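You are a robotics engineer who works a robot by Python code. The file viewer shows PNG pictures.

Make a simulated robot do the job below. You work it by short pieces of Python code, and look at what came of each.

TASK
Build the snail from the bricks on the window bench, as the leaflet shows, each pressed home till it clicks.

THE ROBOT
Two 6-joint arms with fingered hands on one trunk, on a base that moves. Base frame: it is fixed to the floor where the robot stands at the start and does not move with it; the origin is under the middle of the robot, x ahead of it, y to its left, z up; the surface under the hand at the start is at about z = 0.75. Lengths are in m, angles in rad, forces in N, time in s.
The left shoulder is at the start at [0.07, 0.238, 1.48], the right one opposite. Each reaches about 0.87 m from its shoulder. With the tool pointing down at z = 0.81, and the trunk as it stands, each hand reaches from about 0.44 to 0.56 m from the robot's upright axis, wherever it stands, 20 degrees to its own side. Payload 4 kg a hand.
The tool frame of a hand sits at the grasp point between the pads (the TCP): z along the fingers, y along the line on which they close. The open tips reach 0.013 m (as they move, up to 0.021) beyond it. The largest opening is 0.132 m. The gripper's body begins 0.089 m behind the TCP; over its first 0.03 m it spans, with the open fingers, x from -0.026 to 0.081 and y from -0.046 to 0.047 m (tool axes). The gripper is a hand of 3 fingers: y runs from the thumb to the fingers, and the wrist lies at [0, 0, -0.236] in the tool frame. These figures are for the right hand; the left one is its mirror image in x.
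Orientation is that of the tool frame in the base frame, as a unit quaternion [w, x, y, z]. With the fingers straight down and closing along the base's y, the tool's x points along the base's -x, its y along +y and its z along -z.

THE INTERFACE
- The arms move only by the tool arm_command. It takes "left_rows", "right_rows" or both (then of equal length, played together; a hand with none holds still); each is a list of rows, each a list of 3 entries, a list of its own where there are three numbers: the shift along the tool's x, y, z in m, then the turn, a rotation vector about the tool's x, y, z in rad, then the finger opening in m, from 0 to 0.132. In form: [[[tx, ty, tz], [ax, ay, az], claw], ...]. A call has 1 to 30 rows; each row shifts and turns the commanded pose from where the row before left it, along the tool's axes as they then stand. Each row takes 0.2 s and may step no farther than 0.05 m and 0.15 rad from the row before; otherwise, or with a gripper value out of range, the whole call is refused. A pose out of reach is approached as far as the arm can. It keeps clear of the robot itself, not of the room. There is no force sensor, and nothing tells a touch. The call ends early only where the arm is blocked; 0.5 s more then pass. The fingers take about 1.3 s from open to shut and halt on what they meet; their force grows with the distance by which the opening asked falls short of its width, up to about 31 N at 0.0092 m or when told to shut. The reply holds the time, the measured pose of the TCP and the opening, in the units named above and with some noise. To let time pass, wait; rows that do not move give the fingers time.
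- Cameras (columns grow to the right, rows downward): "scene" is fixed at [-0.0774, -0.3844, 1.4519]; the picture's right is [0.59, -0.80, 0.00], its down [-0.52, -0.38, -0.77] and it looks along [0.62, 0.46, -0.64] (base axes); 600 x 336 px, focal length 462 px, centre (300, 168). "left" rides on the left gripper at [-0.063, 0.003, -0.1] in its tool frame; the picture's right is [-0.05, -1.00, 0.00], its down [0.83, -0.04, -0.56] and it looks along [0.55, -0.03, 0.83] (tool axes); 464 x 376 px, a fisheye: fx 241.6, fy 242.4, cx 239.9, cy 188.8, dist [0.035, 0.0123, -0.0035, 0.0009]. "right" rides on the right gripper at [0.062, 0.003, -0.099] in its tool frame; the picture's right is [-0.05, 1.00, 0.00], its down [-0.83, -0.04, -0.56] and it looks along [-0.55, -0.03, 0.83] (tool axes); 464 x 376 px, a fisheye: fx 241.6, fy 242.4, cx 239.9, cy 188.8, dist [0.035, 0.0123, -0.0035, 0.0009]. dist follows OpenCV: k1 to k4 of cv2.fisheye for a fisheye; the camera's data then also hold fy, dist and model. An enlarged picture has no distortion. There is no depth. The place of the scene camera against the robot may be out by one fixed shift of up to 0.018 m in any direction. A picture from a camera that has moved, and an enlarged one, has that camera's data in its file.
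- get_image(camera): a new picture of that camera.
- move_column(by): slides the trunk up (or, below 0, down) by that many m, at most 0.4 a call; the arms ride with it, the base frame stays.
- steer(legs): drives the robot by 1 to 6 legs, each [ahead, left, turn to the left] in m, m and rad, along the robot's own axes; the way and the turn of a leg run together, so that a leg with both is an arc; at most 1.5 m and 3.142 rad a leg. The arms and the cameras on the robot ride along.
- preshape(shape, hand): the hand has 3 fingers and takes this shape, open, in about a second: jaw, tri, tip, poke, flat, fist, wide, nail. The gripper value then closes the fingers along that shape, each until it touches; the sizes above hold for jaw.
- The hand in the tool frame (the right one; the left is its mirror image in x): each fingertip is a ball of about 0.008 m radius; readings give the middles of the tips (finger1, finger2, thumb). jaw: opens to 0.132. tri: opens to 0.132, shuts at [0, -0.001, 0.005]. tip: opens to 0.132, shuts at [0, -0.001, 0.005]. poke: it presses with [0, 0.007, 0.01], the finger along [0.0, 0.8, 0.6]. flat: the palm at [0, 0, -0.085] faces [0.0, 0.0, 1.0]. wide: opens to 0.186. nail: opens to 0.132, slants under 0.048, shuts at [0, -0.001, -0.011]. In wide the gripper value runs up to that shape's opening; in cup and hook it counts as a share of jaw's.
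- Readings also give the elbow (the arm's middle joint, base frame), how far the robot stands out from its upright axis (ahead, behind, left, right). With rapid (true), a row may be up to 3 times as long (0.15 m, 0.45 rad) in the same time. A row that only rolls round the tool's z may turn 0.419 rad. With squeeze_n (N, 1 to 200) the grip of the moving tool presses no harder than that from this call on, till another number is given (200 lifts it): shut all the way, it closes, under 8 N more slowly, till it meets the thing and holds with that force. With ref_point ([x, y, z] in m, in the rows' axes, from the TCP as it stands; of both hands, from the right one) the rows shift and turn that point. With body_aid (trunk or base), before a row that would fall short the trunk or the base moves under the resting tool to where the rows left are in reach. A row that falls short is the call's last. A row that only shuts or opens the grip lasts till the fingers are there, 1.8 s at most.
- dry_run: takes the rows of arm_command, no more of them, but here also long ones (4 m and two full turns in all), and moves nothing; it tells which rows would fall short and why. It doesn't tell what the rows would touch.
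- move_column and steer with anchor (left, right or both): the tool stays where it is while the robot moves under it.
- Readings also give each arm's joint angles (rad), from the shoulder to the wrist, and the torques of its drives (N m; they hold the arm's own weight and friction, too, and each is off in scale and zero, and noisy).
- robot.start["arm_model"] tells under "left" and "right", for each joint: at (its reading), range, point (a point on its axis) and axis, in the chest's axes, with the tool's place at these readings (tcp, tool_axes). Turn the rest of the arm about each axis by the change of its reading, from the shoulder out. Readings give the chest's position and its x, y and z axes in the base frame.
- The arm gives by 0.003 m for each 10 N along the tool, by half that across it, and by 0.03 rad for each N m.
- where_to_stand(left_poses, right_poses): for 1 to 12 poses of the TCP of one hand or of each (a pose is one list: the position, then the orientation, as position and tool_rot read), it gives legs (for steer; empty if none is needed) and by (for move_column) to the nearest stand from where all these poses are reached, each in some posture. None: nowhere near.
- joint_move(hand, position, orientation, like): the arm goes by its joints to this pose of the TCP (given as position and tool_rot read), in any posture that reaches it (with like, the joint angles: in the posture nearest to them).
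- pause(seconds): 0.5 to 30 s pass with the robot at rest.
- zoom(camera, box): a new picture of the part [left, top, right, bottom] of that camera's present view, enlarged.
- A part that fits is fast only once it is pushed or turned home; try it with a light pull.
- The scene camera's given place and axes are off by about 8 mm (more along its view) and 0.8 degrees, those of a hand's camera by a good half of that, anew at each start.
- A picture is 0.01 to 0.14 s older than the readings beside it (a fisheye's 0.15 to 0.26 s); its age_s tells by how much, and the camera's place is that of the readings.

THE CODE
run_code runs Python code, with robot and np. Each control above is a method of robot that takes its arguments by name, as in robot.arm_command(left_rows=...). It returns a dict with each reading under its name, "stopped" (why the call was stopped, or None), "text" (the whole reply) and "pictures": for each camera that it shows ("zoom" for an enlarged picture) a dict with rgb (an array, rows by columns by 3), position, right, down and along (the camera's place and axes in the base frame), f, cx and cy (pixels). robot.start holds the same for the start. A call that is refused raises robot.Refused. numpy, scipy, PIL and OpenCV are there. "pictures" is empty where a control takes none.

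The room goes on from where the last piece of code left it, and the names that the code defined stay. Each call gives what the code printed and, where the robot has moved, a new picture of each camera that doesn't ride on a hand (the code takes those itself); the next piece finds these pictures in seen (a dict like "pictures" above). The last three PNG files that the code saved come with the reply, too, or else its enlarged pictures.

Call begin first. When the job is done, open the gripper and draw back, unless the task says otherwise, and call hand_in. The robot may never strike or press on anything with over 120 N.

Request:
begin()

```text
The code runs in /workdir/runs/start0.
time: 0.0
left_position: [0.4688, 0.3724, 1.0787]
left_tool_rot: [0.0, 0.0, 1.0, 0.001]
left_grip_width: 0.1315
left_shape: jaw
left_fingertips: [[-0.0117, 0.0743, 0.0054], [0.0123, 0.0739, 0.0048], [-0.0002, -0.0744, 0.0042]]
left_joint angles: [0.239, 0.485, 0.0, 1.782, 0.52, -1.991, 1.679]
left_joint torques: [10.55, 5.53, 0.56, 5.23, -0.06, -0.07, 0.1]
left_elbow: [0.1654, 0.3874, 1.2116]
right_position: [0.6179, -0.0624, 1.0619]
right_tool_rot: [-0.002, 0.0, 1.0, -0.001]
right_grip_width: 0.132
right_shape: jaw
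right_fingertips: [[0.012, 0.0739, 0.0047], [-0.0119, 0.0736, 0.0044], [0.0002, -0.075, 0.0036]]
right_joint angles: [0.785, -0.326, 0.0, 0.899, -0.232, -1.707, -1.367]
right_joint torques: [15.76, -4.51, -0.96, 7.15, 0.12, 0.17, 0.23]
right_elbow: [0.3053, -0.1372, 1.2835]
trunk travel left (down, up): [-0.926, 0.014]
robot x, y, heading: [0.0035, 0.0025, -0.002]
stands out: [0.662, 0.235, 0.455, 0.306]
chest position: [0.0048, 0.0009, 1.4797]
chest axes: [[1.0, 0.0, -0.0029], [0.0, 1.0, -0.0011], [0.0029, 0.0011, 1.0]]
at 0 s; pictures: scene
```

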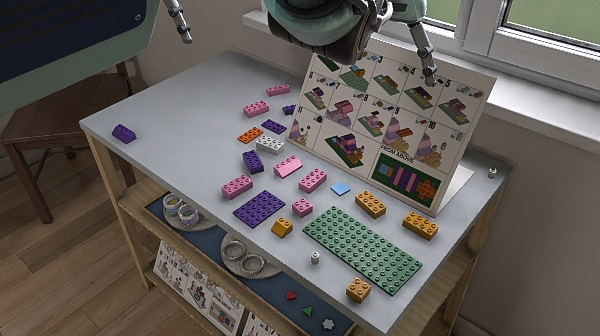

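```python
from PIL import Image
def save(p,name,scale=1):
    im=Image.fromarray(p['rgb'] if isinstance(p,dict) else p)
    if scale!=1: im=im.resize((int(im.width*scale),int(im.height*scale)),Image.LANCZOS)
    im.save(name)
print(robot.start.keys())
print(robot.start['arm_model'])
r=robot.zoom(camera='scene',box=[280,30,500,220])
print(r['text'])
z=r['pictures']['zoom']; print(z['rgb'].shape)
save(z,'z1.png')
l=robot.get_image(camera='left'); save(l['pictures']['left'],'l.png',2)
rr=robot.get_image(camera='right'); save(rr['pictures']['right'],'r.png',2)
print({k:v for k,v in rr['pictures']['right'].items() if k!='rgb'})
```

```text
dict_keys(['stopped', 'text', 'time', 'left_position', 'left_tool_rot', 'left_grip_width', 'left_shape', 'left_fingertips', 'left_joint angles', 'left_joint torques', 'left_elbow', 'right_position', 'right_tool_rot', 'right_grip_width', 'right_shape', 'right_fingertips', 'right_joint angles', 'right_joint torques', 'right_elbow', 'trunk travel left (down, up)', 'robot x, y, heading', 'stands out', 'chest position', 'chest axes', 'pictures', 'arm_model'])
{'left': {'at': [0.23841, 0.48573, 0.0, 1.78233, 0.51941, -1.99177, 1.67848], 'range': [[-1.15192, 2.96706], [-0.40143, 2.56563], [0.0, 0.0], [0.03491, 2.51327], [-2.86234, 2.86234], [-2.00713, 2.00713], [-3.00197, 3.00197]], 'point': [[0.0658, 0.1663, 0.0008], [0.0658, 0.2361, 0.0009], [0.0861, 0.2811, -0.0816], [0.1625, 0.386, -0.2671], [0.2662, 0.3897, -0.2489], [0.4603, 0.3686, -0.1601], [0.4606, 0.3687, -0.2151]], 'axis': [[0.0, -1.0, -0.0011], [0.971, -0.0003, 0.2389], [0.0, 0.0, 0.0], [0.1115, -0.8839, -0.4542], [-0.905, 0.0985, -0.4138], [-0.107, -0.9943, -0.0027], [-0.0058, -0.0021, 1.0]], 'slides': [False, False, False, False, False, False, False], 'tcp': [0.4617, 0.3691, -0.3965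], 'tool_axes': [[-1.0, -0.0005, -0.0058], [-0.0005, 1.0, 0.0021], [0.0058, 0.0021, -1.0]]}, 'right': {'at': [0.7847, -0.32707, 0.0, 0.89972, -0.23143, -1.70623, -1.36729], 'range': [[-1.15192, 2.96706], [-0.40143, 2.56563], [0.0, 0.0], [0.03491, 2.51327], [-2.86234, 2.86234], [-2.00713, 2.00713], [-3.00197, 3.00197]], 'point': [[0.0658, -0.1695, 0.0004], [0.0658, -0.2393, 0.0004], [0.1303, -0.2083, -0.0638], [0.302, -0.1361, -0.1925], [0.4025, -0.1084, -0.2072], [0.6105, -0.0655, -0.1773], [0.6108, -0.0655, -0.2323]], 'axis': [[0.0, -1.0, -0.0011], [-0.7055, 0.0008, -0.7087], [0.0, 0.0, 0.0], [0.2277, -0.9467, -0.2277], [0.9699, 0.1996, 0.1397], [0.2017, -0.9794, -0.0006], [0.0045, 0.0015, -1.0]], 'slides': [False, False, False, False, False, False, False], 'tcp': [0.6116, -0.0652, -0.4136], 'tool_axes': [[-1.0, 0.0005, -0.0045], [0.0005, 1.0, 0.0015], [0.0045, 0.0015, -1.0]]}}
1.77 times; it has an f, cx and cy of its own
(336, 600, 3)
{'position': array([ 0.5566, -0.0588,  1.1599]), 'right': array([ 0.053 ,  0.9986, -0.0011]), 'down': array([ 0.8323, -0.0436,  0.5526]), 'along': array([ 0.5519, -0.0302, -0.8334]), 'f': 241.6, 'cx': 239.9, 'cy': 188.8, 'fy': 242.4, 'dist': array([ 0.035 ,  0.0123, -0.0035,  0.0009]), 'model': 'fisheye', 'age_s': 0.235}
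at 0 s; pictures: z1.png, l.png, r.png
```

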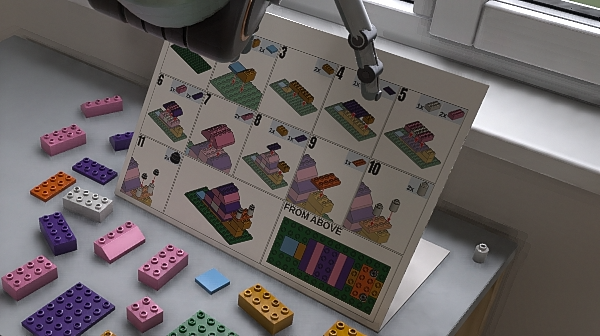

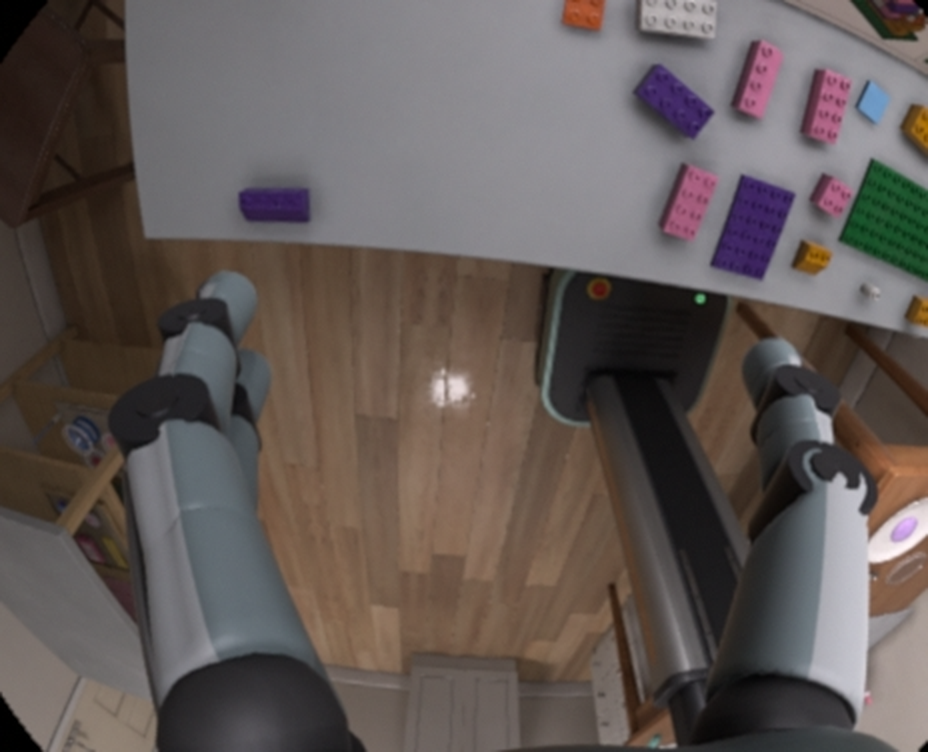

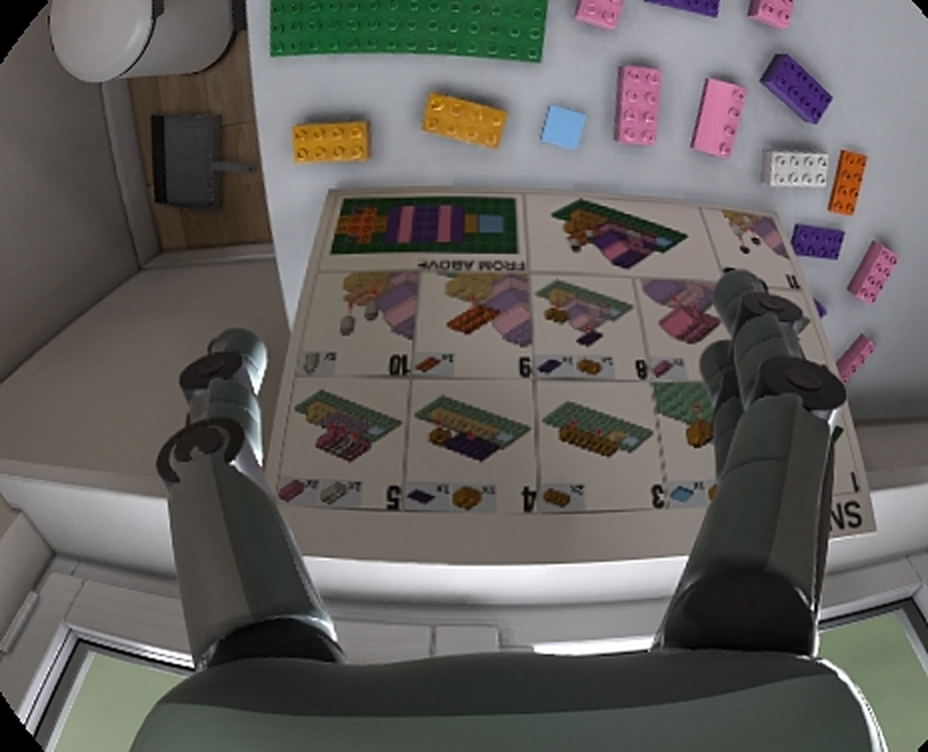

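```python
def zoom(cam,box,name=None,rot=0,scale=1):
    r=robot.zoom(camera=cam,box=[int(b) for b in box])
    z=r['pictures']['zoom']
    if name:
        im=Image.fromarray(z['rgb'])
        if rot: im=im.rotate(rot,expand=True)
        if scale!=1: im=im.resize((int(im.width*scale),int(im.height*scale)),Image.LANCZOS)
        im.save(name)
    return z
z=zoom('right',[150,85,270,145],'a.png',180,2)
print(z['rgb'].shape,{k:v for k,v in z.items() if k!='rgb'})
z=zoom('right',[260,85,360,145],'b.png',180,2)
z=zoom('right',[135,130,275,260],'c.png',180,2)
```

```text
(464, 464, 3) {'position': array([ 0.5566, -0.0588,  1.1599]), 'right': array([ 0.053 ,  0.9986, -0.0011]), 'down': array([ 0.8323, -0.0436,  0.5526]), 'along': array([ 0.5519, -0.0302, -0.8334]), 'f': 853.1, 'cx': 351.0, 'cy': 512.0, 'age_s': 0.235}
at 0 s; pictures: a.png, b.png, c.png
```

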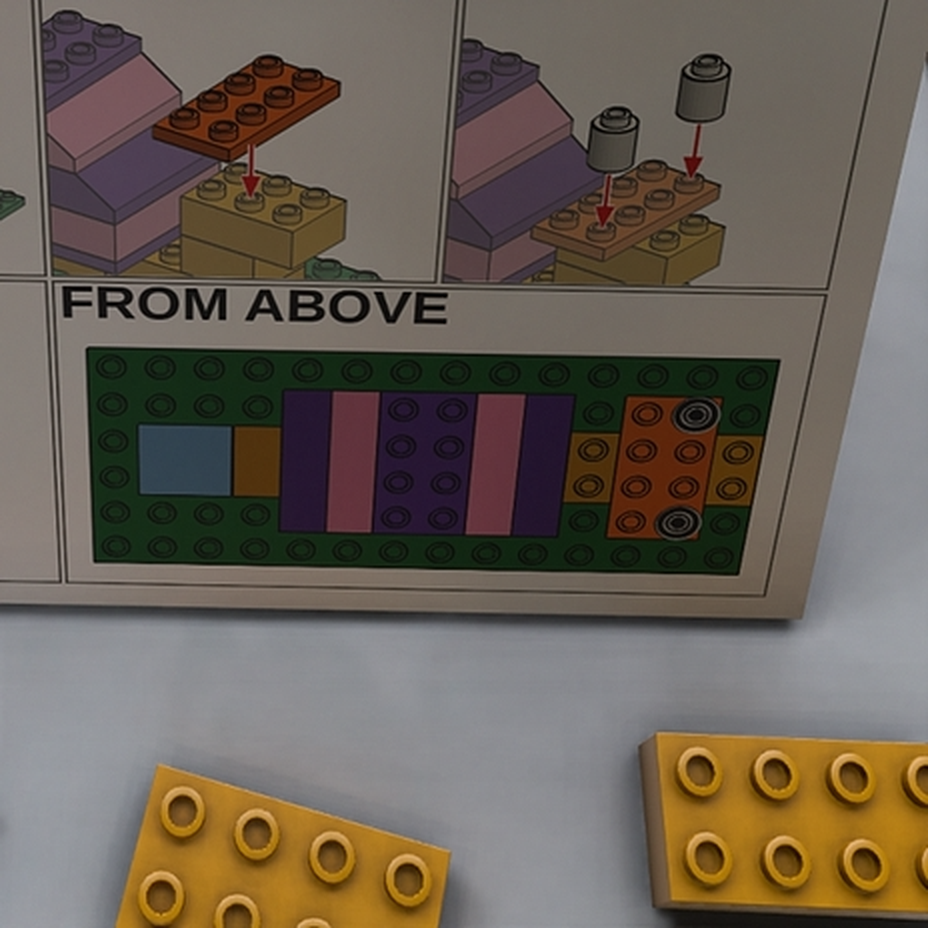

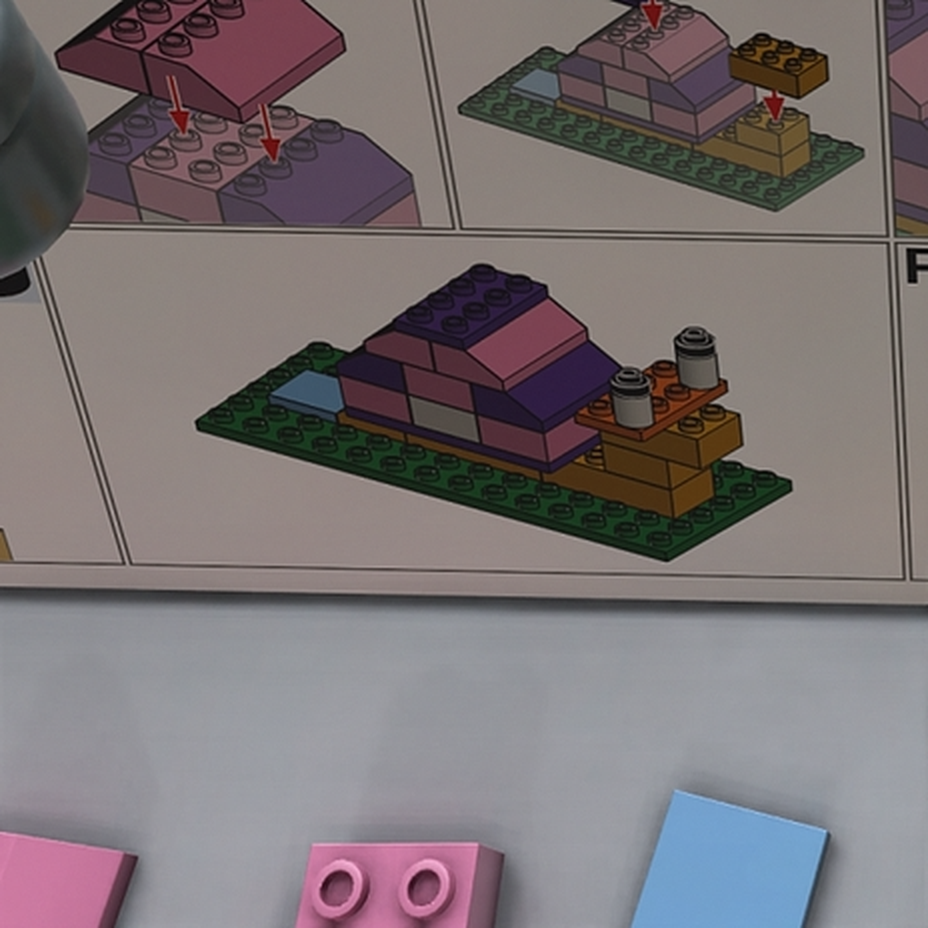

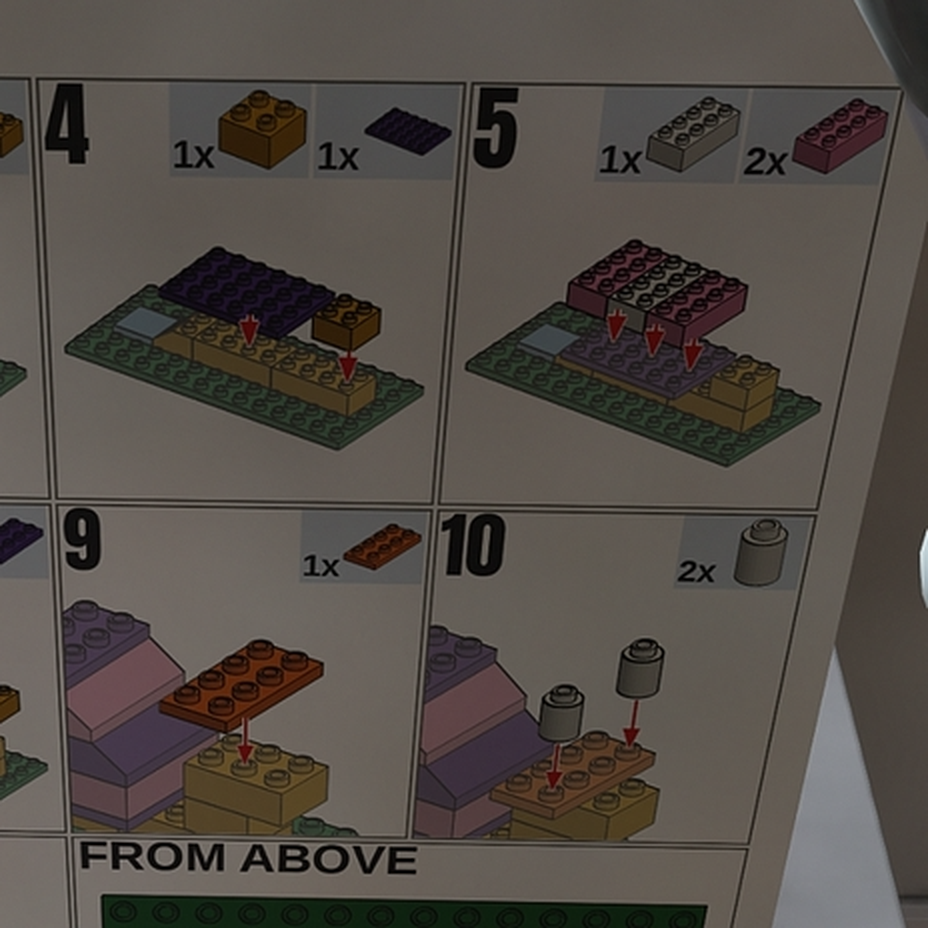

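```python
z=zoom('right',[255,185,335,265],'a.png',180,2)
z=zoom('right',[255,125,335,200],'b.png',180,2)
z=zoom('right',[195,185,275,265],'c.png',180,2)
```

```text
at 0 s; pictures: a.png, b.png, c.png
```

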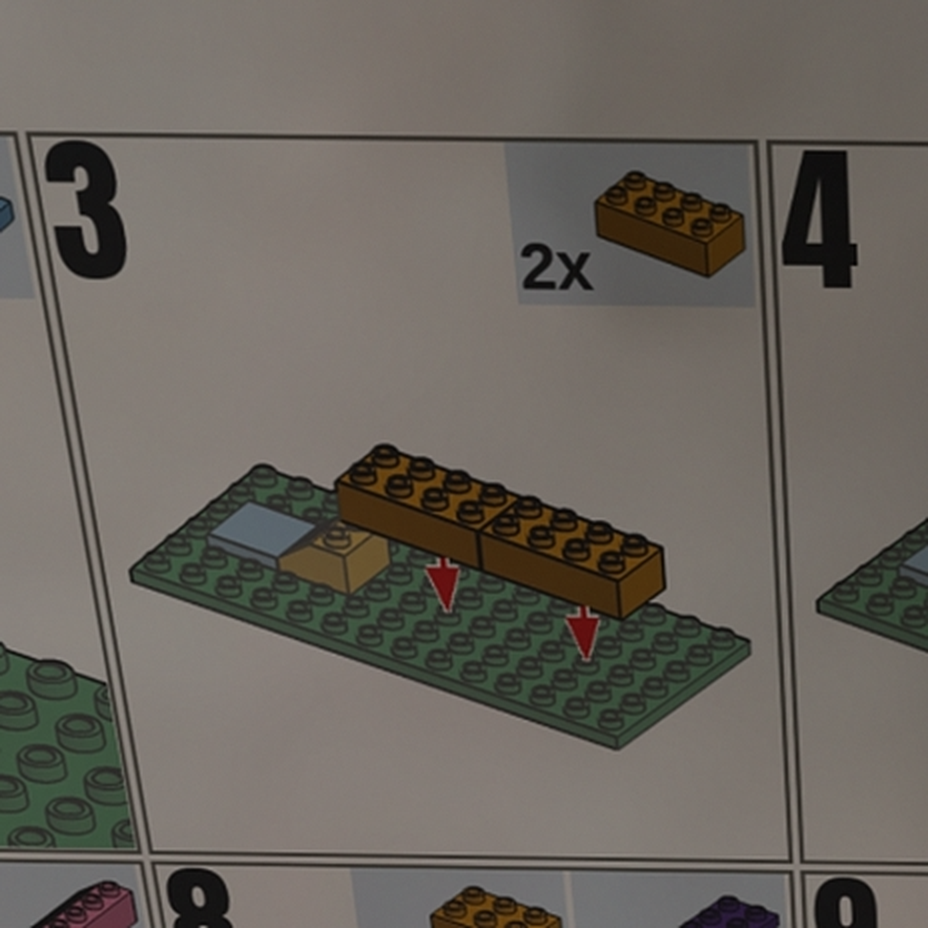

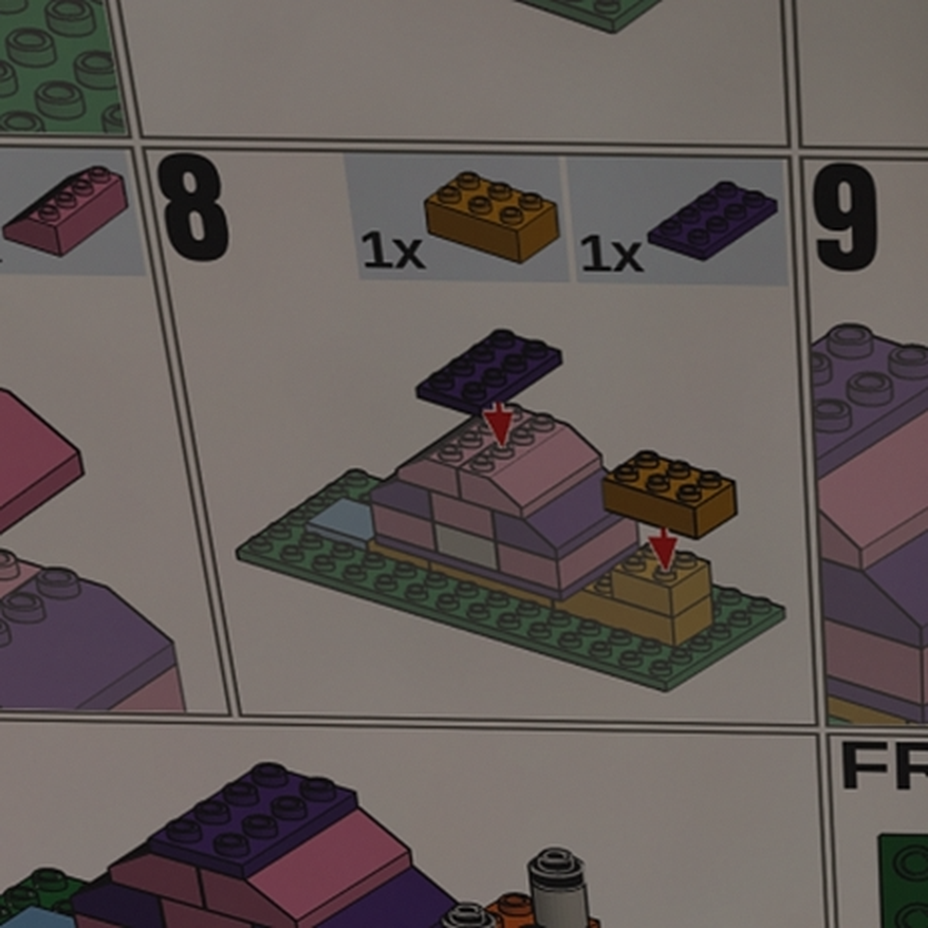

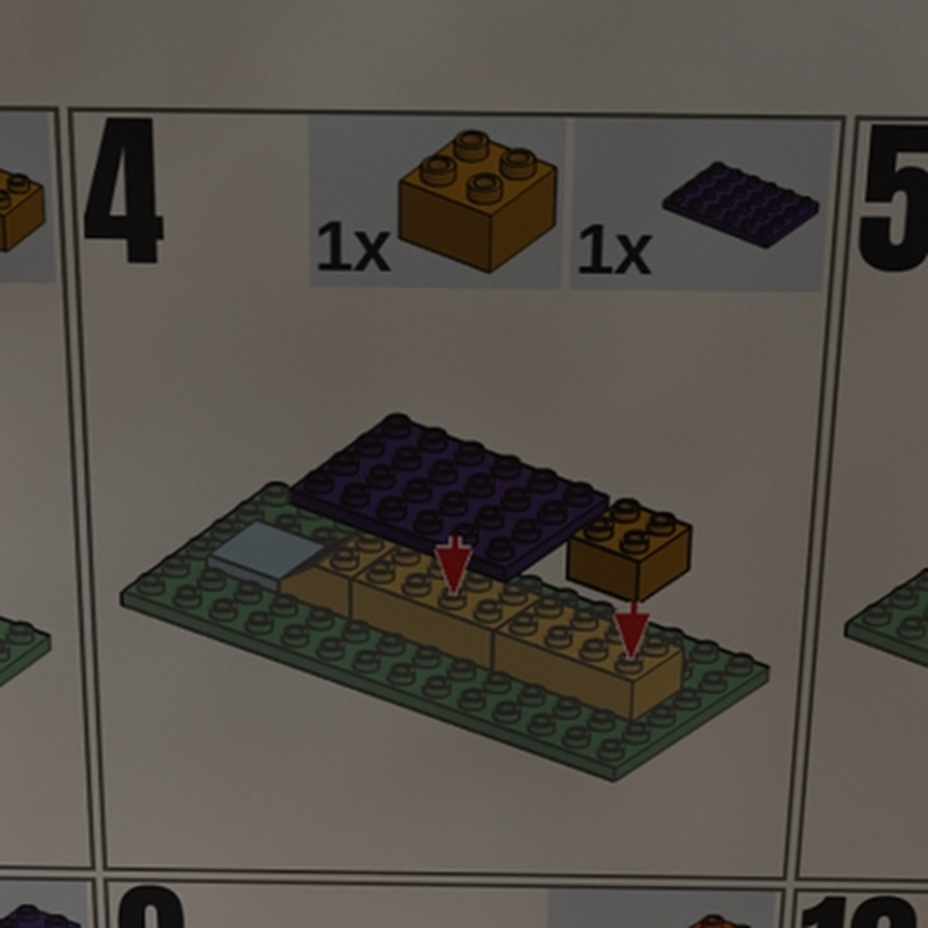

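```python
from scipy.spatial.transform import Rotation as Rot
import cv2, time
np.set_printoptions(precision=4,suppress=True,linewidth=160)
S={'last':rr}
def q2R(q): return Rot.from_quat([q[1],q[2],q[3],q[0]]).as_matrix()
def R2q(R):
    q=Rot.from_matrix(R).as_quat(); return [float(q[3]),float(q[0]),float(q[1]),float(q[2])]
def pose(hand,r=None):
    r=r or S['last']
    return np.array(r[hand+'_position']),q2R(r[hand+'_tool_rot'])
print(rr.keys())
print(rr['text'])
for i in range(4):
    r=robot.pause(seconds=0.5); print(r['right_position'],r['right_tool_rot'],r['right_grip_width'],r['robot x, y, heading'],r['right_joint angles'],r['right_joint torques'])
S['last']=r
```

```text
dict_keys(['stopped', 'text', 'taken', 'pictures'])
taken
[0.6178, -0.0624, 1.0618] [-0.002, 0.0, 1.0, -0.002] 0.132 [0.0035, 0.0025, -0.002] [0.785, -0.326, 0.0, 0.897, -0.232, -1.707, -1.367] [15.99, -4.77, -0.9, 7.13, 0.13, 0.14, 0.25]
[0.6178, -0.0623, 1.0618] [-0.002, 0.0, 1.0, -0.002] 0.132 [0.0035, 0.0025, -0.002] [0.785, -0.328, 0.0, 0.897, -0.232, -1.707, -1.367] [15.44, -5.14, -0.95, 6.99, 0.12, 0.16, 0.26]
[0.6178, -0.0624, 1.0618] [-0.002, 0.0, 1.0, -0.002] 0.132 [0.0035, 0.0025, -0.002] [0.785, -0.326, 0.0, 0.897, -0.232, -1.707, -1.367] [15.88, -4.59, -0.86, 7.23, 0.15, 0.08, 0.25]
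[0.6178, -0.0624, 1.0617] [-0.002, 0.0, 1.0, -0.002] 0.132 [0.0035, 0.0025, -0.002] [0.785, -0.326, 0.0, 0.897, -0.232, -1.707, -1.367] [16.28, -5.08, -0.62, 6.97, 0.11, 0.15, 0.24]
at 2 s; pictures: scene
```

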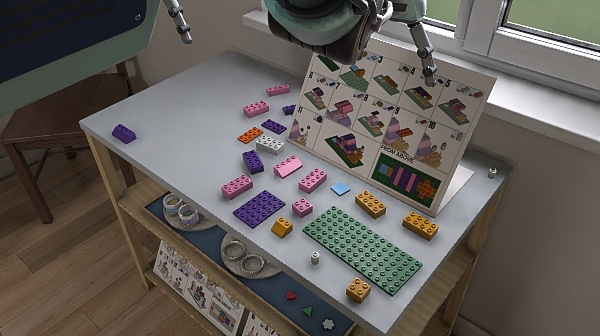

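```python
CMD={h:pose(h) for h in ('left','right')}
GRIP={'left':0.132,'right':0.132}
def Rdown(yaw=0.0):
    # yaw=0: closing along base y, tool x along base -x
    return Rot.from_euler('z',yaw).as_matrix()@np.diag([-1.,1.,-1.])
def mkrows(p0,R0,p1,R1,g0,g1,step=0.04,astep=0.12,n=None):
    d=np.linalg.norm(p1-p0); rv=Rot.from_matrix(R0.T@R1).as_rotvec(); a=np.linalg.norm(rv)
    if n is None: n=max(1,int(np.ceil(d/step-1e-9)),int(np.ceil(a/astep-1e-9)))
    rows=[]
    for i in range(n):
        Ri=R0@Rot.from_rotvec(rv*i/n).as_matrix()
        rows.append([(Ri.T@(p1-p0)/n).tolist(),(rv/n).tolist(),float(g1)])
    return rows
def send(hand,rows,**kw):
    r=None
    for i in range(0,len(rows),30):
        r=robot.arm_command(**{hand+'_rows':rows[i:i+30]},**kw)
        S['last']=r
        p,R=CMD[hand]
        for t,a,g in rows[i:i+30]:
            p=p+R@np.array(t); R=R@Rot.from_rotvec(a).as_matrix(); GRIP[hand]=g
        CMD[hand]=(p,R)
        if r['stopped']:
            print('STOPPED:',r['stopped']); CMD[hand]=pose(hand); break
    return r
def goto(hand,p=None,R=None,g=None,step=0.04,astep=0.12,n=None,hold=0,verbose=True,**kw):
    p0,R0=CMD[hand]
    p=p0 if p is None else np.array(p,float); R=R0 if R is None else R
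    g=GRIP[hand] if g is None else g
    rows=mkrows(p0,R0,p,R,GRIP[hand],g,step,astep,n)+[[[0,0,0],[0,0,0],float(g)]]*hold
    r=send(hand,rows,**kw)
    pm,Rm=pose(hand)
    if verbose: print(hand,'at',pm,'err mm',np.round((pm-p)*1000,1),'rot err',np.round(Rot.from_matrix(Rm@R.T).as_rotvec(),3),'grip',r[hand+'_grip_width'],'t',r['time'])
    return r
def dry(hand,p,R):
    p0,R0=CMD[hand]
    rows=mkrows(p0,R0,np.array(p,float),R,0,GRIP[hand],step=0.1,astep=0.3)
    r=robot.dry_run(**{hand+'_rows':rows[:30]})
    return r['text']
print(dry('right',[0.58,0.09,1.06],Rdown(0)))
r=goto('right',[0.58,0.08,1.06],Rdown(0))
print(r['text'])
im=robot.get_image(camera='right')['pictures']['right']; save(im,'r.png',2)
```

```text
right hand would fall short: row 1, 2 (row 1: the arm would meet the robot's body; short by 0.072 m and 0.0 rad; no clear posture reaches the last pose from here; it does with the base 0.0 m ahead and 0.3 to the left; with body_aid the robot looks for a place from which the rows are in reach)
right fingertips at the last pose, as now bent (base frame): [[0.566, 0.162, 1.058], [0.59, 0.162, 1.058], [0.578, 0.013, 1.058]]
right at [ 0.6136 -0.0579  1.0628] err mm [  33.6 -137.9    2.8] rot err [-0.004  0.004  0.   ] grip 0.132 t 3.2
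time: 3.2
left_position: [0.4685, 0.3722, 1.0784]
left_tool_rot: [-0.001, 0.0, 1.0, 0.0]
left_grip_width: 0.1315
left_shape: jaw
left_fingertips: [[-0.0117, 0.0743, 0.0054], [0.0123, 0.0739, 0.0048], [-0.0002, -0.0744, 0.0042]]
left_joint angles: [0.237, 0.485, 0.0, 1.782, 0.52, -1.991, 1.679]
left_joint torques: [10.15, 5.56, 0.48, 5.58, 0.0, 0.0, 0.18]
left_elbow: [0.1654, 0.3874, 1.2116]
right_position: [0.6136, -0.0579, 1.0628]
right_tool_rot: [-0.002, 0.0, 1.0, -0.002]
right_grip_width: 0.132
right_shape: jaw
right_fingertips: [[0.012, 0.0739, 0.0047], [-0.0119, 0.0736, 0.0044], [0.0002, -0.075, 0.0036]]
right_joint angles: [0.778, -0.339, 0.0, 0.908, -0.241, -1.71, -1.363]
right_joint torques: [15.76, -5.37, -0.66, 7.26, 0.09, 0.09, 0.26]
right_elbow: [0.3028, -0.1308, 1.2851]
right hand out of reach, approached as far as the arm can: row 1 (row 1: the arm would meet the robot's body; short by 0.031 m and 0.0 rad)
right joints allow a turn about the tool's z of: [4.363, -1.571]
trunk travel left (down, up): [-0.926, 0.014]
robot x, y, heading: [0.0035, 0.0025, -0.002]
stands out: [0.659, 0.235, 0.455, 0.306]
chest position: [0.0048, 0.001, 1.4797]
chest axes: [[1.0, 0.0, -0.0028], [0.0, 1.0, -0.0011], [0.0028, 0.0011, 1.0]]
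at 3 s; pictures: scene, r.png
```

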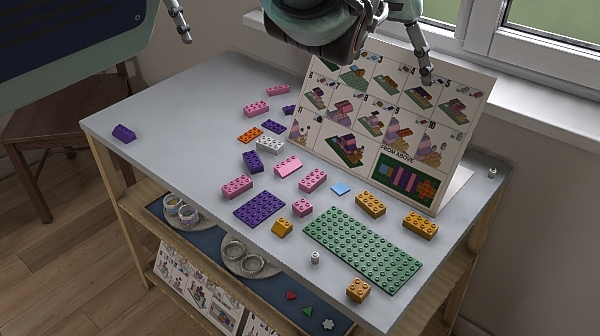

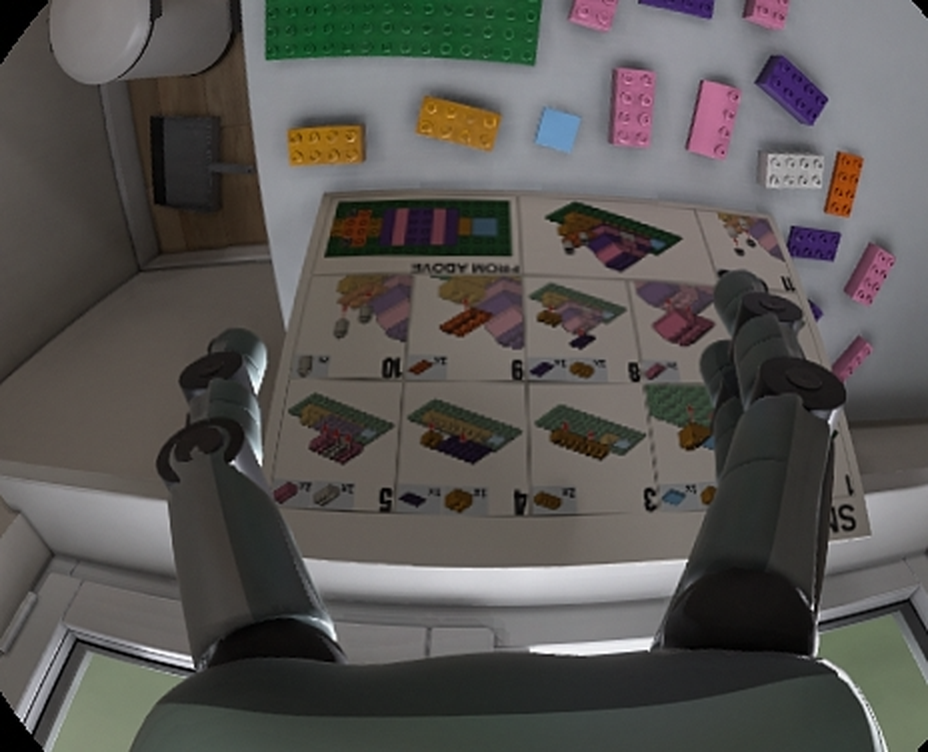

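```python
def send(hand,rows,**kw):
    r=None
    for i in range(0,len(rows),30):
        r=robot.arm_command(**{hand+'_rows':rows[i:i+30]},**kw)
        S['last']=r
        p,R=CMD[hand]
        for t,a,g in rows[i:i+30]:
            p=p+R@np.array(t); R=R@Rot.from_rotvec(a).as_matrix(); GRIP[hand]=g
        CMD[hand]=(p,R)
        bad=[l for l in r['text'].split('\n') if 'out of reach' in l or 'short' in l or 'blocked' in l]
        if r['stopped'] or bad:
            print('STOPPED:',r['stopped'],bad); CMD[hand]=pose(hand); S['bad']=True; break
        S['bad']=False
    return r
CMD['right']=pose('right')
r=goto('right',g=0.02,hold=3)
im=robot.get_image(camera='right')['pictures']['right']; save(im,'r.png',2)
z=zoom('right',[310,180,440,270],'a.png',180,2)
z=zoom('right',[305,100,425,200],'b.png',180,2)
```

```text
right at [ 0.6149 -0.058   1.0636] err mm [ 1.3 -0.1  0.8] rot err [0. 0. 0.] grip 0.0209 t 6.3
at 6 s; pictures: scene, r.png, a.png, b.png
```

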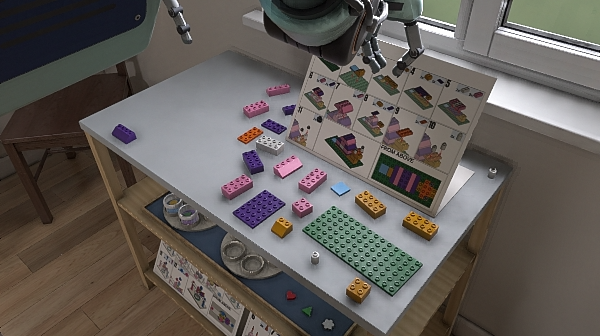

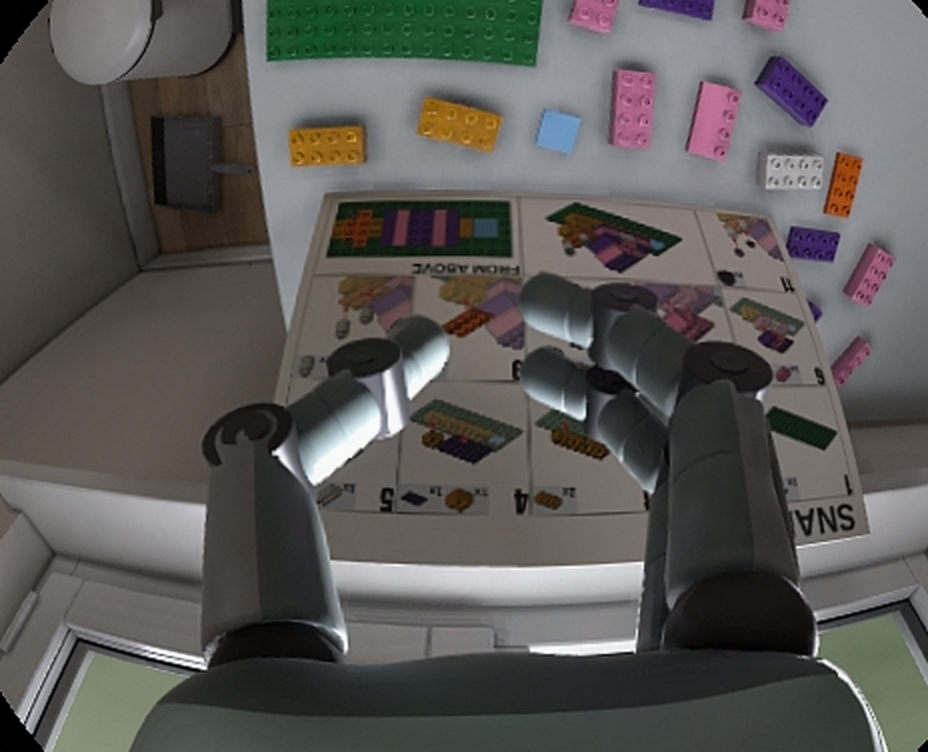

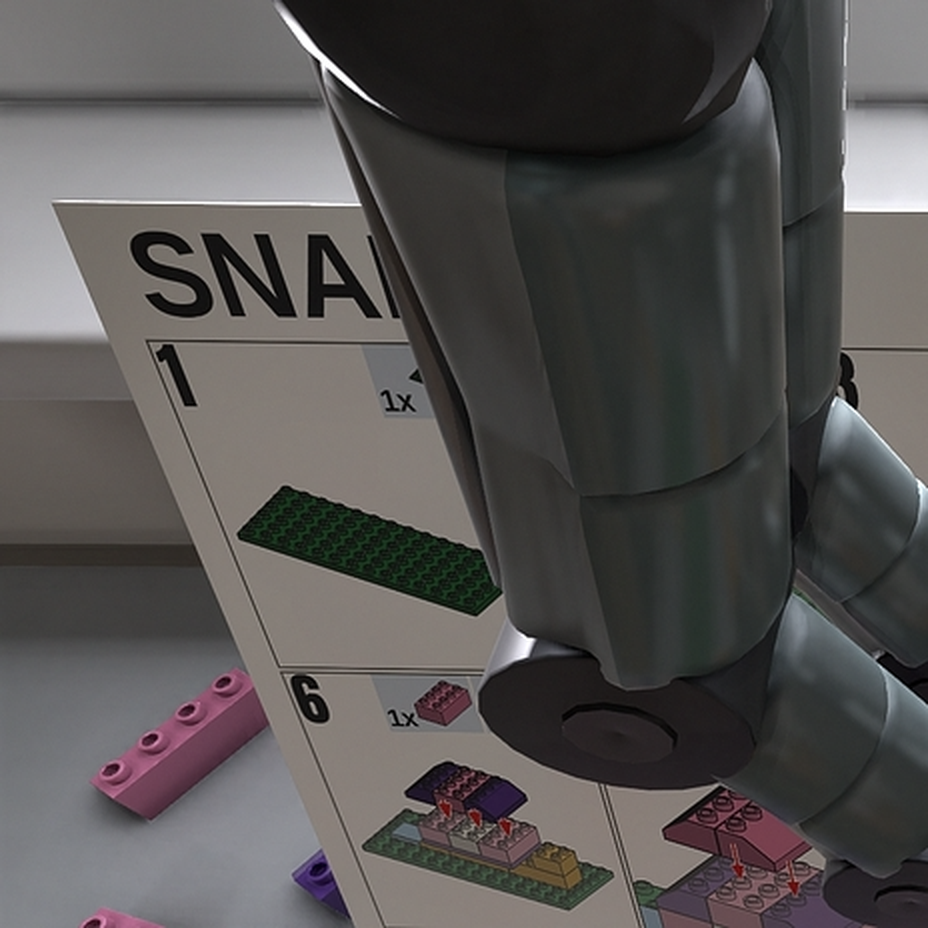

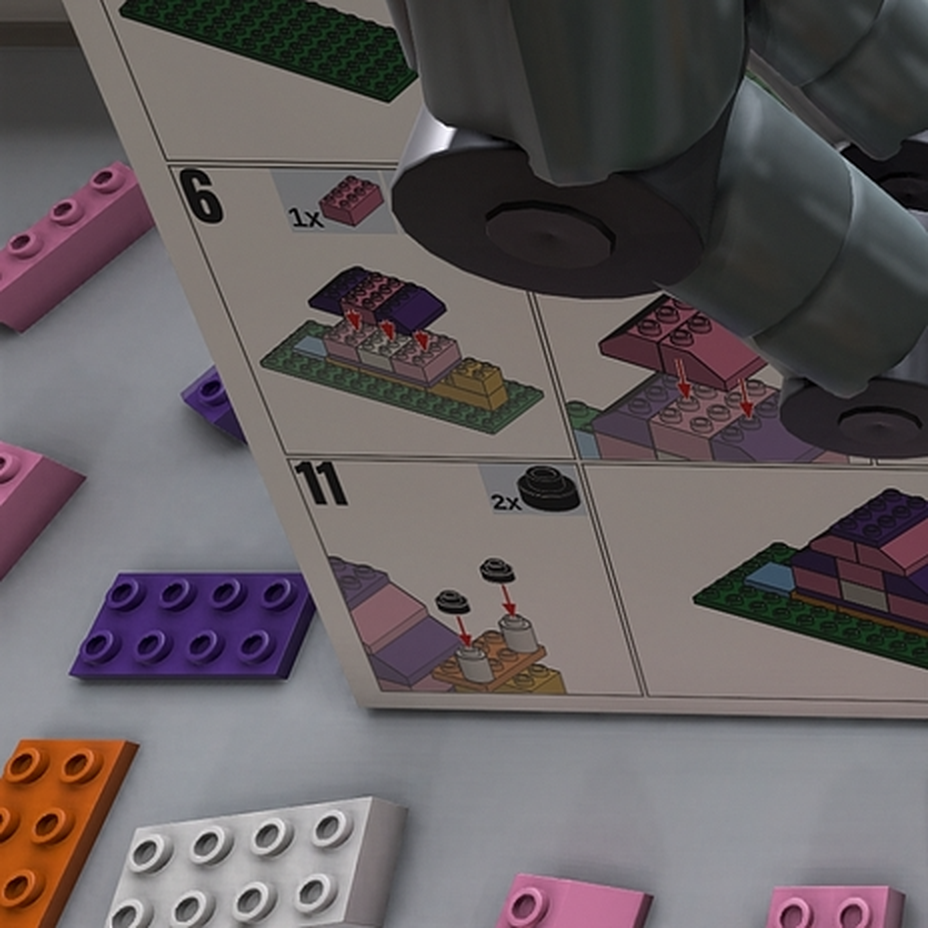

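```python
for yaw in (-3.1,-1.57,1.57,3.1):
    print(yaw,dry('left',[0.50,0.25,1.08],Rdown(yaw)))
```

```text
-3.1 left hand would fall short: row 3, 4, 5, 6, 7, 8, 9, 10, 11 (row 3: joint 5 at its end (1 is at the shoulder); short by 0.013 m and 0.279 rad; no clear posture reaches the last pose from here; it does with the base -0.071 m ahead and 0.071 to the left; it does with the tool turned by [0.192, -0.175, 0.0] rad about the base axes; with body_aid the robot looks for a place from which the rows are in reach)
left fingertips at the last pose, as now bent (base frame): [[0.489, 0.174, 1.078], [0.513, 0.175, 1.078], [0.495, 0.323, 1.079]]
-1.57 left hand would fall short: row 2, 3, 4, 5, 6 (row 2: joint 5 at its end (1 is at the shoulder); short by 0.022 m and 0.262 rad; no clear posture reaches the last pose from here; it does with the base -0.071 m ahead and 0.071 to the left; it does with the tool turned by [0.192, -0.192, 0.0] rad about the base axes; with body_aid the robot looks for a place from which the rows are in reach)
left fingertips at the last pose, as now bent (base frame): [[0.572, 0.236, 1.078], [0.572, 0.26, 1.078], [0.423, 0.248, 1.078]]
1.57 left hand would fall short: row 2, 3, 4, 5, 6 (row 2: joint 5 at its end (1 is at the shoulder); short by 0.022 m and 0.262 rad; no clear posture reaches the last pose from here; it does with the base 0.0 m ahead and -0.1 to the left; it does with the tool turned by [-0.192, -0.192, 0.0] rad about the base axes; with body_aid the robot looks for a place from which the rows are in reach)
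left fingertips at the last pose, as now bent (base frame): [[0.424, 0.26, 1.077], [0.424, 0.236, 1.077], [0.573, 0.248, 1.079]]
3.1 left hand would fall short: row 3, 4, 5, 6, 7, 8, 9, 10, 11 (row 3: joint 5 at its end (1 is at the shoulder); short by 0.011 m and 0.227 rad; no clear posture reaches the last pose from here; it does with the base -0.071 m ahead and 0.071 to the left; it does with the tool turned by [0.262, -0.017, 0.0] rad about the base axes; with body_aid the robot looks for a place from which the rows are in reach)
left fingertips at the last pose, as now bent (base frame): [[0.483, 0.175, 1.077], [0.507, 0.174, 1.077], [0.501, 0.323, 1.078]]
at 6 s; pictures: scene
```

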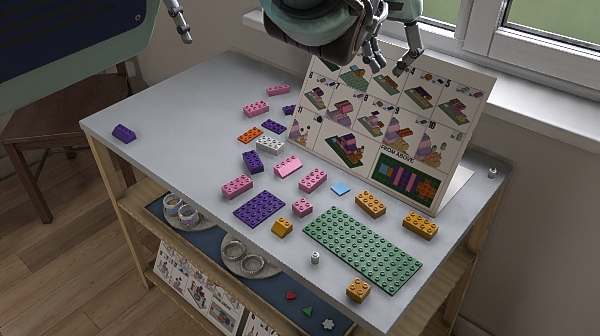

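```python
from scipy.optimize import least_squares
AM=robot.start['arm_model']
def fk(hand,q,allp=False):
    m=AM[hand]; R=np.eye(3); t=np.zeros(3); pts=[]
    for i in range(7):
        ax=np.array(m['axis'][i]); 
        pts.append(R@np.array(m['point'][i])+t)
        if np.linalg.norm(ax)<.5: continue
        ax=ax/np.linalg.norm(ax); pt=np.array(m['point'][i])
        Ri=Rot.from_rotvec(ax*(q[i]-m['at'][i])).as_matrix()
        t=R@(pt-Ri@pt)+t; R=R@Ri
    p=R@np.array(m['tcp'])+t; Rt=R@np.array(m['tool_axes']).T
    return (p,Rt,pts) if allp else (p,Rt)
IDX=[0,1,3,4,5,6]
def ik(hand,p,R,q0):
    rng=np.array(AM[hand]['range'])[IDX]
    def f(x):
        q=np.zeros(7); q[IDX]=x
        pp,RR=fk(hand,q)
        return np.r_[pp-p,0.2*Rot.from_matrix(RR@R.T).as_rotvec()]
    x0=np.clip(np.array(q0)[IDX],rng[:,0]+1e-3,rng[:,1]-1e-3)
    s=least_squares(f,x0,bounds=(rng[:,0],rng[:,1]),max_nfev=40)
    q=np.zeros(7); q[IDX]=s.x
    return q,np.linalg.norm(s.fun)
r=S['last']
print(fk('right',r['right_joint angles'])[0]+r['chest position'],r['right_position'])
q0=r['right_joint angles']
for z in (-0.70,-0.60,-0.5,-0.42):
    print('z rel chest',z)
    for x in (0.7,0.65,0.6,0.55,0.5,0.45,0.4,0.35,0.3):
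        line=''
        for y in (0.0,-0.05,-0.1,-0.15,-0.2,-0.3,-0.4):
            q,e=ik('right',np.array([x,y,z]),Rdown(0),q0)
            line+=(' %5.2f/%4.2f/%5.2f'%(q[1],q[3],q[5])) if e<1e-3 else ' '+'-'*16
        print(x,line)
```

```text
[ 0.6134 -0.0595  1.0674] [0.6149, -0.058, 1.0636]
z rel chest -0.7
0.7  ---------------- ---------------- ---------------- ---------------- ---------------- ---------------- ----------------
0.65  ---------------- ---------------- ---------------- ---------------- ---------------- ---------------- ----------------
0.6  ---------------- ---------------- ---------------- ---------------- ---------------- ---------------- ----------------
0.55  ---------------- ---------------- ---------------- ---------------- ---------------- ---------------- ----------------
0.5  ---------------- ---------------- ---------------- ---------------- -0.06/0.35/-0.93  0.10/0.26/-0.89 ----------------
0.45  ---------------- -0.31/0.49/-0.97 -0.24/0.70/-1.06 -0.16/0.80/-1.10 -0.07/0.85/-1.12  0.11/0.84/-1.12  0.27/0.63/-1.03
0.4  ---------------- -0.35/0.87/-1.08 -0.27/0.99/-1.13 -0.18/1.06/-1.16 -0.08/1.10/-1.18  0.12/1.09/-1.17  0.31/0.94/-1.11
0.35  ---------------- -0.39/1.08/-1.10 -0.30/1.18/-1.14 -0.20/1.25/-1.18 -0.09/1.28/-1.20  0.14/1.27/-1.19  0.34/1.14/-1.13
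0.3  ---------------- ---------------- -0.33/1.33/-1.12 -0.22/1.39/-1.16 -0.10/1.42/-1.18  0.15/1.41/-1.17  0.38/1.29/-1.10
z rel chest -0.6
0.7  ---------------- ---------------- ---------------- ---------------- ---------------- ---------------- ----------------
0.65  ---------------- ---------------- ---------------- ---------------- ---------------- ---------------- ----------------
0.6  ---------------- ---------------- ---------------- ---------------- ---------------- ---------------- ----------------
0.55  ---------------- -0.31/0.41/-1.16 -0.24/0.65/-1.27 -0.16/0.77/-1.32 -0.07/0.82/-1.34  0.11/0.80/-1.33  0.27/0.58/-1.23
0.5  ---------------- -0.36/0.91/-1.34 -0.28/1.03/-1.39 -0.18/1.10/-1.43 -0.08/1.14/-1.45  0.13/1.13/-1.44  0.31/0.98/-1.37
0.45  ---------------- ---------------- -0.32/1.27/-1.44 -0.21/1.33/-1.48 -0.09/1.37/-1.50  0.15/1.36/-1.49  0.36/1.24/-1.42
0.4  ---------------- ---------------- -0.37/1.46/-1.45 -0.25/1.52/-1.50 -0.11/1.55/-1.52  0.17/1.54/-1.51  0.42/1.43/-1.43
0.35  ---------------- ---------------- ---------------- -0.28/1.67/-1.48 -0.13/1.71/-1.52  0.20/1.70/-1.51  0.48/1.59/-1.40
0.3  ---------------- ---------------- ---------------- -0.33/1.80/-1.44 -0.15/1.83/-1.49  0.23/1.82/-1.47  0.56/1.71/-1.34
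z rel chest -0.5
0.7  ---------------- ---------------- ---------------- ---------------- ---------------- ---------------- ----------------
0.65  ---------------- ---------------- ---------------- ---------------- ---------------- ---------------- ----------------
0.6  ---------------- -0.32/0.60/-1.43 -0.25/0.77/-1.51 -0.16/0.86/-1.55 -0.07/0.91/-1.57  0.11/0.90/-1.56  0.28/0.71/-1.48
0.55  ---------------- -0.38/1.03/-1.59 -0.29/1.13/-1.64 -0.19/1.20/-1.67 -0.09/1.24/-1.69  0.13/1.22/-1.69  0.33/1.09/-1.62
0.5  ---------------- ---------------- -0.35/1.39/-1.70 -0.23/1.45/-1.75 -0.10/1.48/-1.77  0.16/1.47/-1.76  0.40/1.36/-1.68
0.45  ---------------- ---------------- ---------------- -0.28/1.65/-1.78 -0.12/1.69/-1.81  0.19/1.68/-1.80  0.47/1.57/-1.70
0.4  ---------------- ---------------- ---------------- -0.34/1.83/-1.78 -0.15/1.86/-1.83  0.24/1.85/-1.82  0.58/1.74/-1.67
0.35  ---------------- ---------------- ---------------- ---------------- -0.19/2.02/-1.83  0.29/2.01/-1.80  0.70/1.89/-1.58
0.3  ---------------- ---------------- ---------------- ---------------- -0.23/2.15/-1.79  0.35/2.14/-1.75  0.88/2.02/-1.43
z rel chest -0.42
0.7  ---------------- ---------------- ---------------- ---------------- ---------------- ---------------- ----------------
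0.65  ---------------- ---------------- -0.23/0.55/-1.55 -0.15/0.69/-1.61 -0.07/0.75/-1.64  0.11/0.73/-1.63  0.26/0.45/-1.50
0.6  ---------------- -0.36/0.92/-1.71 -0.28/1.04/-1.76 -0.18/1.11/-1.80 -0.08/1.15/-1.82  0.13/1.14/-1.81  0.32/1.00/-1.74
0.55  ---------------- ---------------- -0.33/1.34/-1.87 -0.22/1.40/-1.90 -0.10/1.43/-1.93  0.15/1.42/-1.92  0.38/1.30/-1.85
0.5  ---------------- ---------------- ---------------- -0.27/1.63/-1.97 -0.12/1.66/-2.00  0.19/1.65/-1.99  0.46/1.54/-1.90
0.45  ---------------- ---------------- ---------------- -0.34/1.83/-2.00 ---------------- ----------------  0.57/1.74/-1.89
0.4  ---------------- ---------------- ---------------- ---------------- ---------------- ----------------  0.73/1.92/-1.82
0.35  ---------------- ---------------- ---------------- ---------------- ---------------- ----------------  0.98/2.08/-1.62
0.3  ---------------- ---------------- ---------------- ---------------- ----------------  0.52/2.34/-1.95 ----------------
at 6 s; pictures: none, as the robot has not moved
```

```python
def ray(p,u,v):
    if p.get('model')=='fisheye':
        K=np.array([[p['f'],0,p['cx']],[0,p['fy'],p['cy']],[0,0,1]])
        x,y=cv2.fisheye.undistortPoints(np.array([[[u,v]]],float),K,np.array(p['dist']))[0,0]
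    else:
        x=(u-p['cx'])/p['f']; y=(v-p['cy'])/p['f']
    d=x*np.array(p['right'])+y*np.array(p['down'])+np.array(p['along'])
    return np.array(p['position']),d/np.linalg.norm(d)
def onz(p,u,v,z=0.75):
    o,d=ray(p,u,v); return o+d*(z-o[2])/d[2]
def proj(p,X):
    X=np.atleast_2d(X)-np.array(p['position'])
    c=np.c_[X@np.array(p['right']),X@np.array(p['down']),X@np.array(p['along'])]
    if p.get('model')=='fisheye':
        rr_=np.hypot(c[:,0],c[:,1]); th=np.arctan2(rr_,c[:,2]); k=p['dist']
        thd=th*(1+k[0]*th**2+k[1]*th**4+k[2]*th**6+k[3]*th**8)
        return np.c_[p['cx']+p['f']*thd*c[:,0]/rr_,p['cy']+p['fy']*thd*c[:,1]/rr_]
    return np.c_[p['cx']+p['f']*c[:,0]/c[:,2],p['cy']+p['f']*c[:,1]/c[:,2]]
def tri(obs):
    A=np.zeros((3,3)); b=np.zeros(3)
    for p,u,v in obs:
        o,d=ray(p,u,v); M=np.eye(3)-np.outer(d,d); A+=M; b+=M@o
    return np.linalg.solve(A,b)
sc=seen['scene']
for n,(u,v) in dict(corner_nl=(79,122),corner_nr=(385,333),corner_fl=(229,50),corner_fr=(514,163),plate1=(303,230),plate2=(332,207),plate3=(422,263),plate4=(392,295),leafBL=(287,140),leafBR=(435,217),purple_far=(124,136),white1=(315,261),white2=(492,175),pink_far=(278,93),or22=(358,293)).items():
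    print(n,onz(sc,u,v))
print(tri([(sc,435,217),(im,325/2,192/2)]),tri([(sc,287,140),(im,772/2,214/2)]),tri([(sc,497,78),(im,262/2,560/2)]),tri([(sc,422,263),(im,267/2,60/2)]),tri([(sc,332,207),(im,537/2,66/2)]))
z=zoom('scene',[200,60,380,170],'a.png',0,1.6)
z=zoom('scene',[200,150,380,270],'b.png',0,1.6)
z=zoom('scene',[330,140,530,320],'c.png',0,1.6)
```

```text
corner_nl [0.3995 0.7093 0.75  ]
corner_nr [ 0.3386 -0.2522  0.75  ]
corner_fl [0.9599 0.6855 0.75  ]
corner_fr [ 0.9195 -0.2865  0.75  ]
plate1 [ 0.4431 -0.0068  0.75  ]
plate2 [ 0.534  -0.0176  0.75  ]
plate3 [ 0.5097 -0.2387  0.75  ]
plate4 [ 0.4118 -0.2266  0.75  ]
leafBL [0.6684 0.209  0.75  ]
leafBR [ 0.6381 -0.2084  0.75  ]
purple_far [0.4312 0.5586 0.75  ]
white1 [ 0.3925 -0.0723  0.75  ]
white2 [ 0.8441 -0.259   0.75  ]
pink_far [0.8368 0.3729 0.75  ]
or22 [ 0.3793 -0.1756  0.75  ]
[ 0.6342 -0.2013  0.7459] [0.6532 0.2015 0.7658] [ 0.807  -0.2112  0.9968] [ 0.5097 -0.2334  0.7449] [ 0.538  -0.0108  0.744 ]
at 6 s; pictures: a.png, b.png, c.png
```

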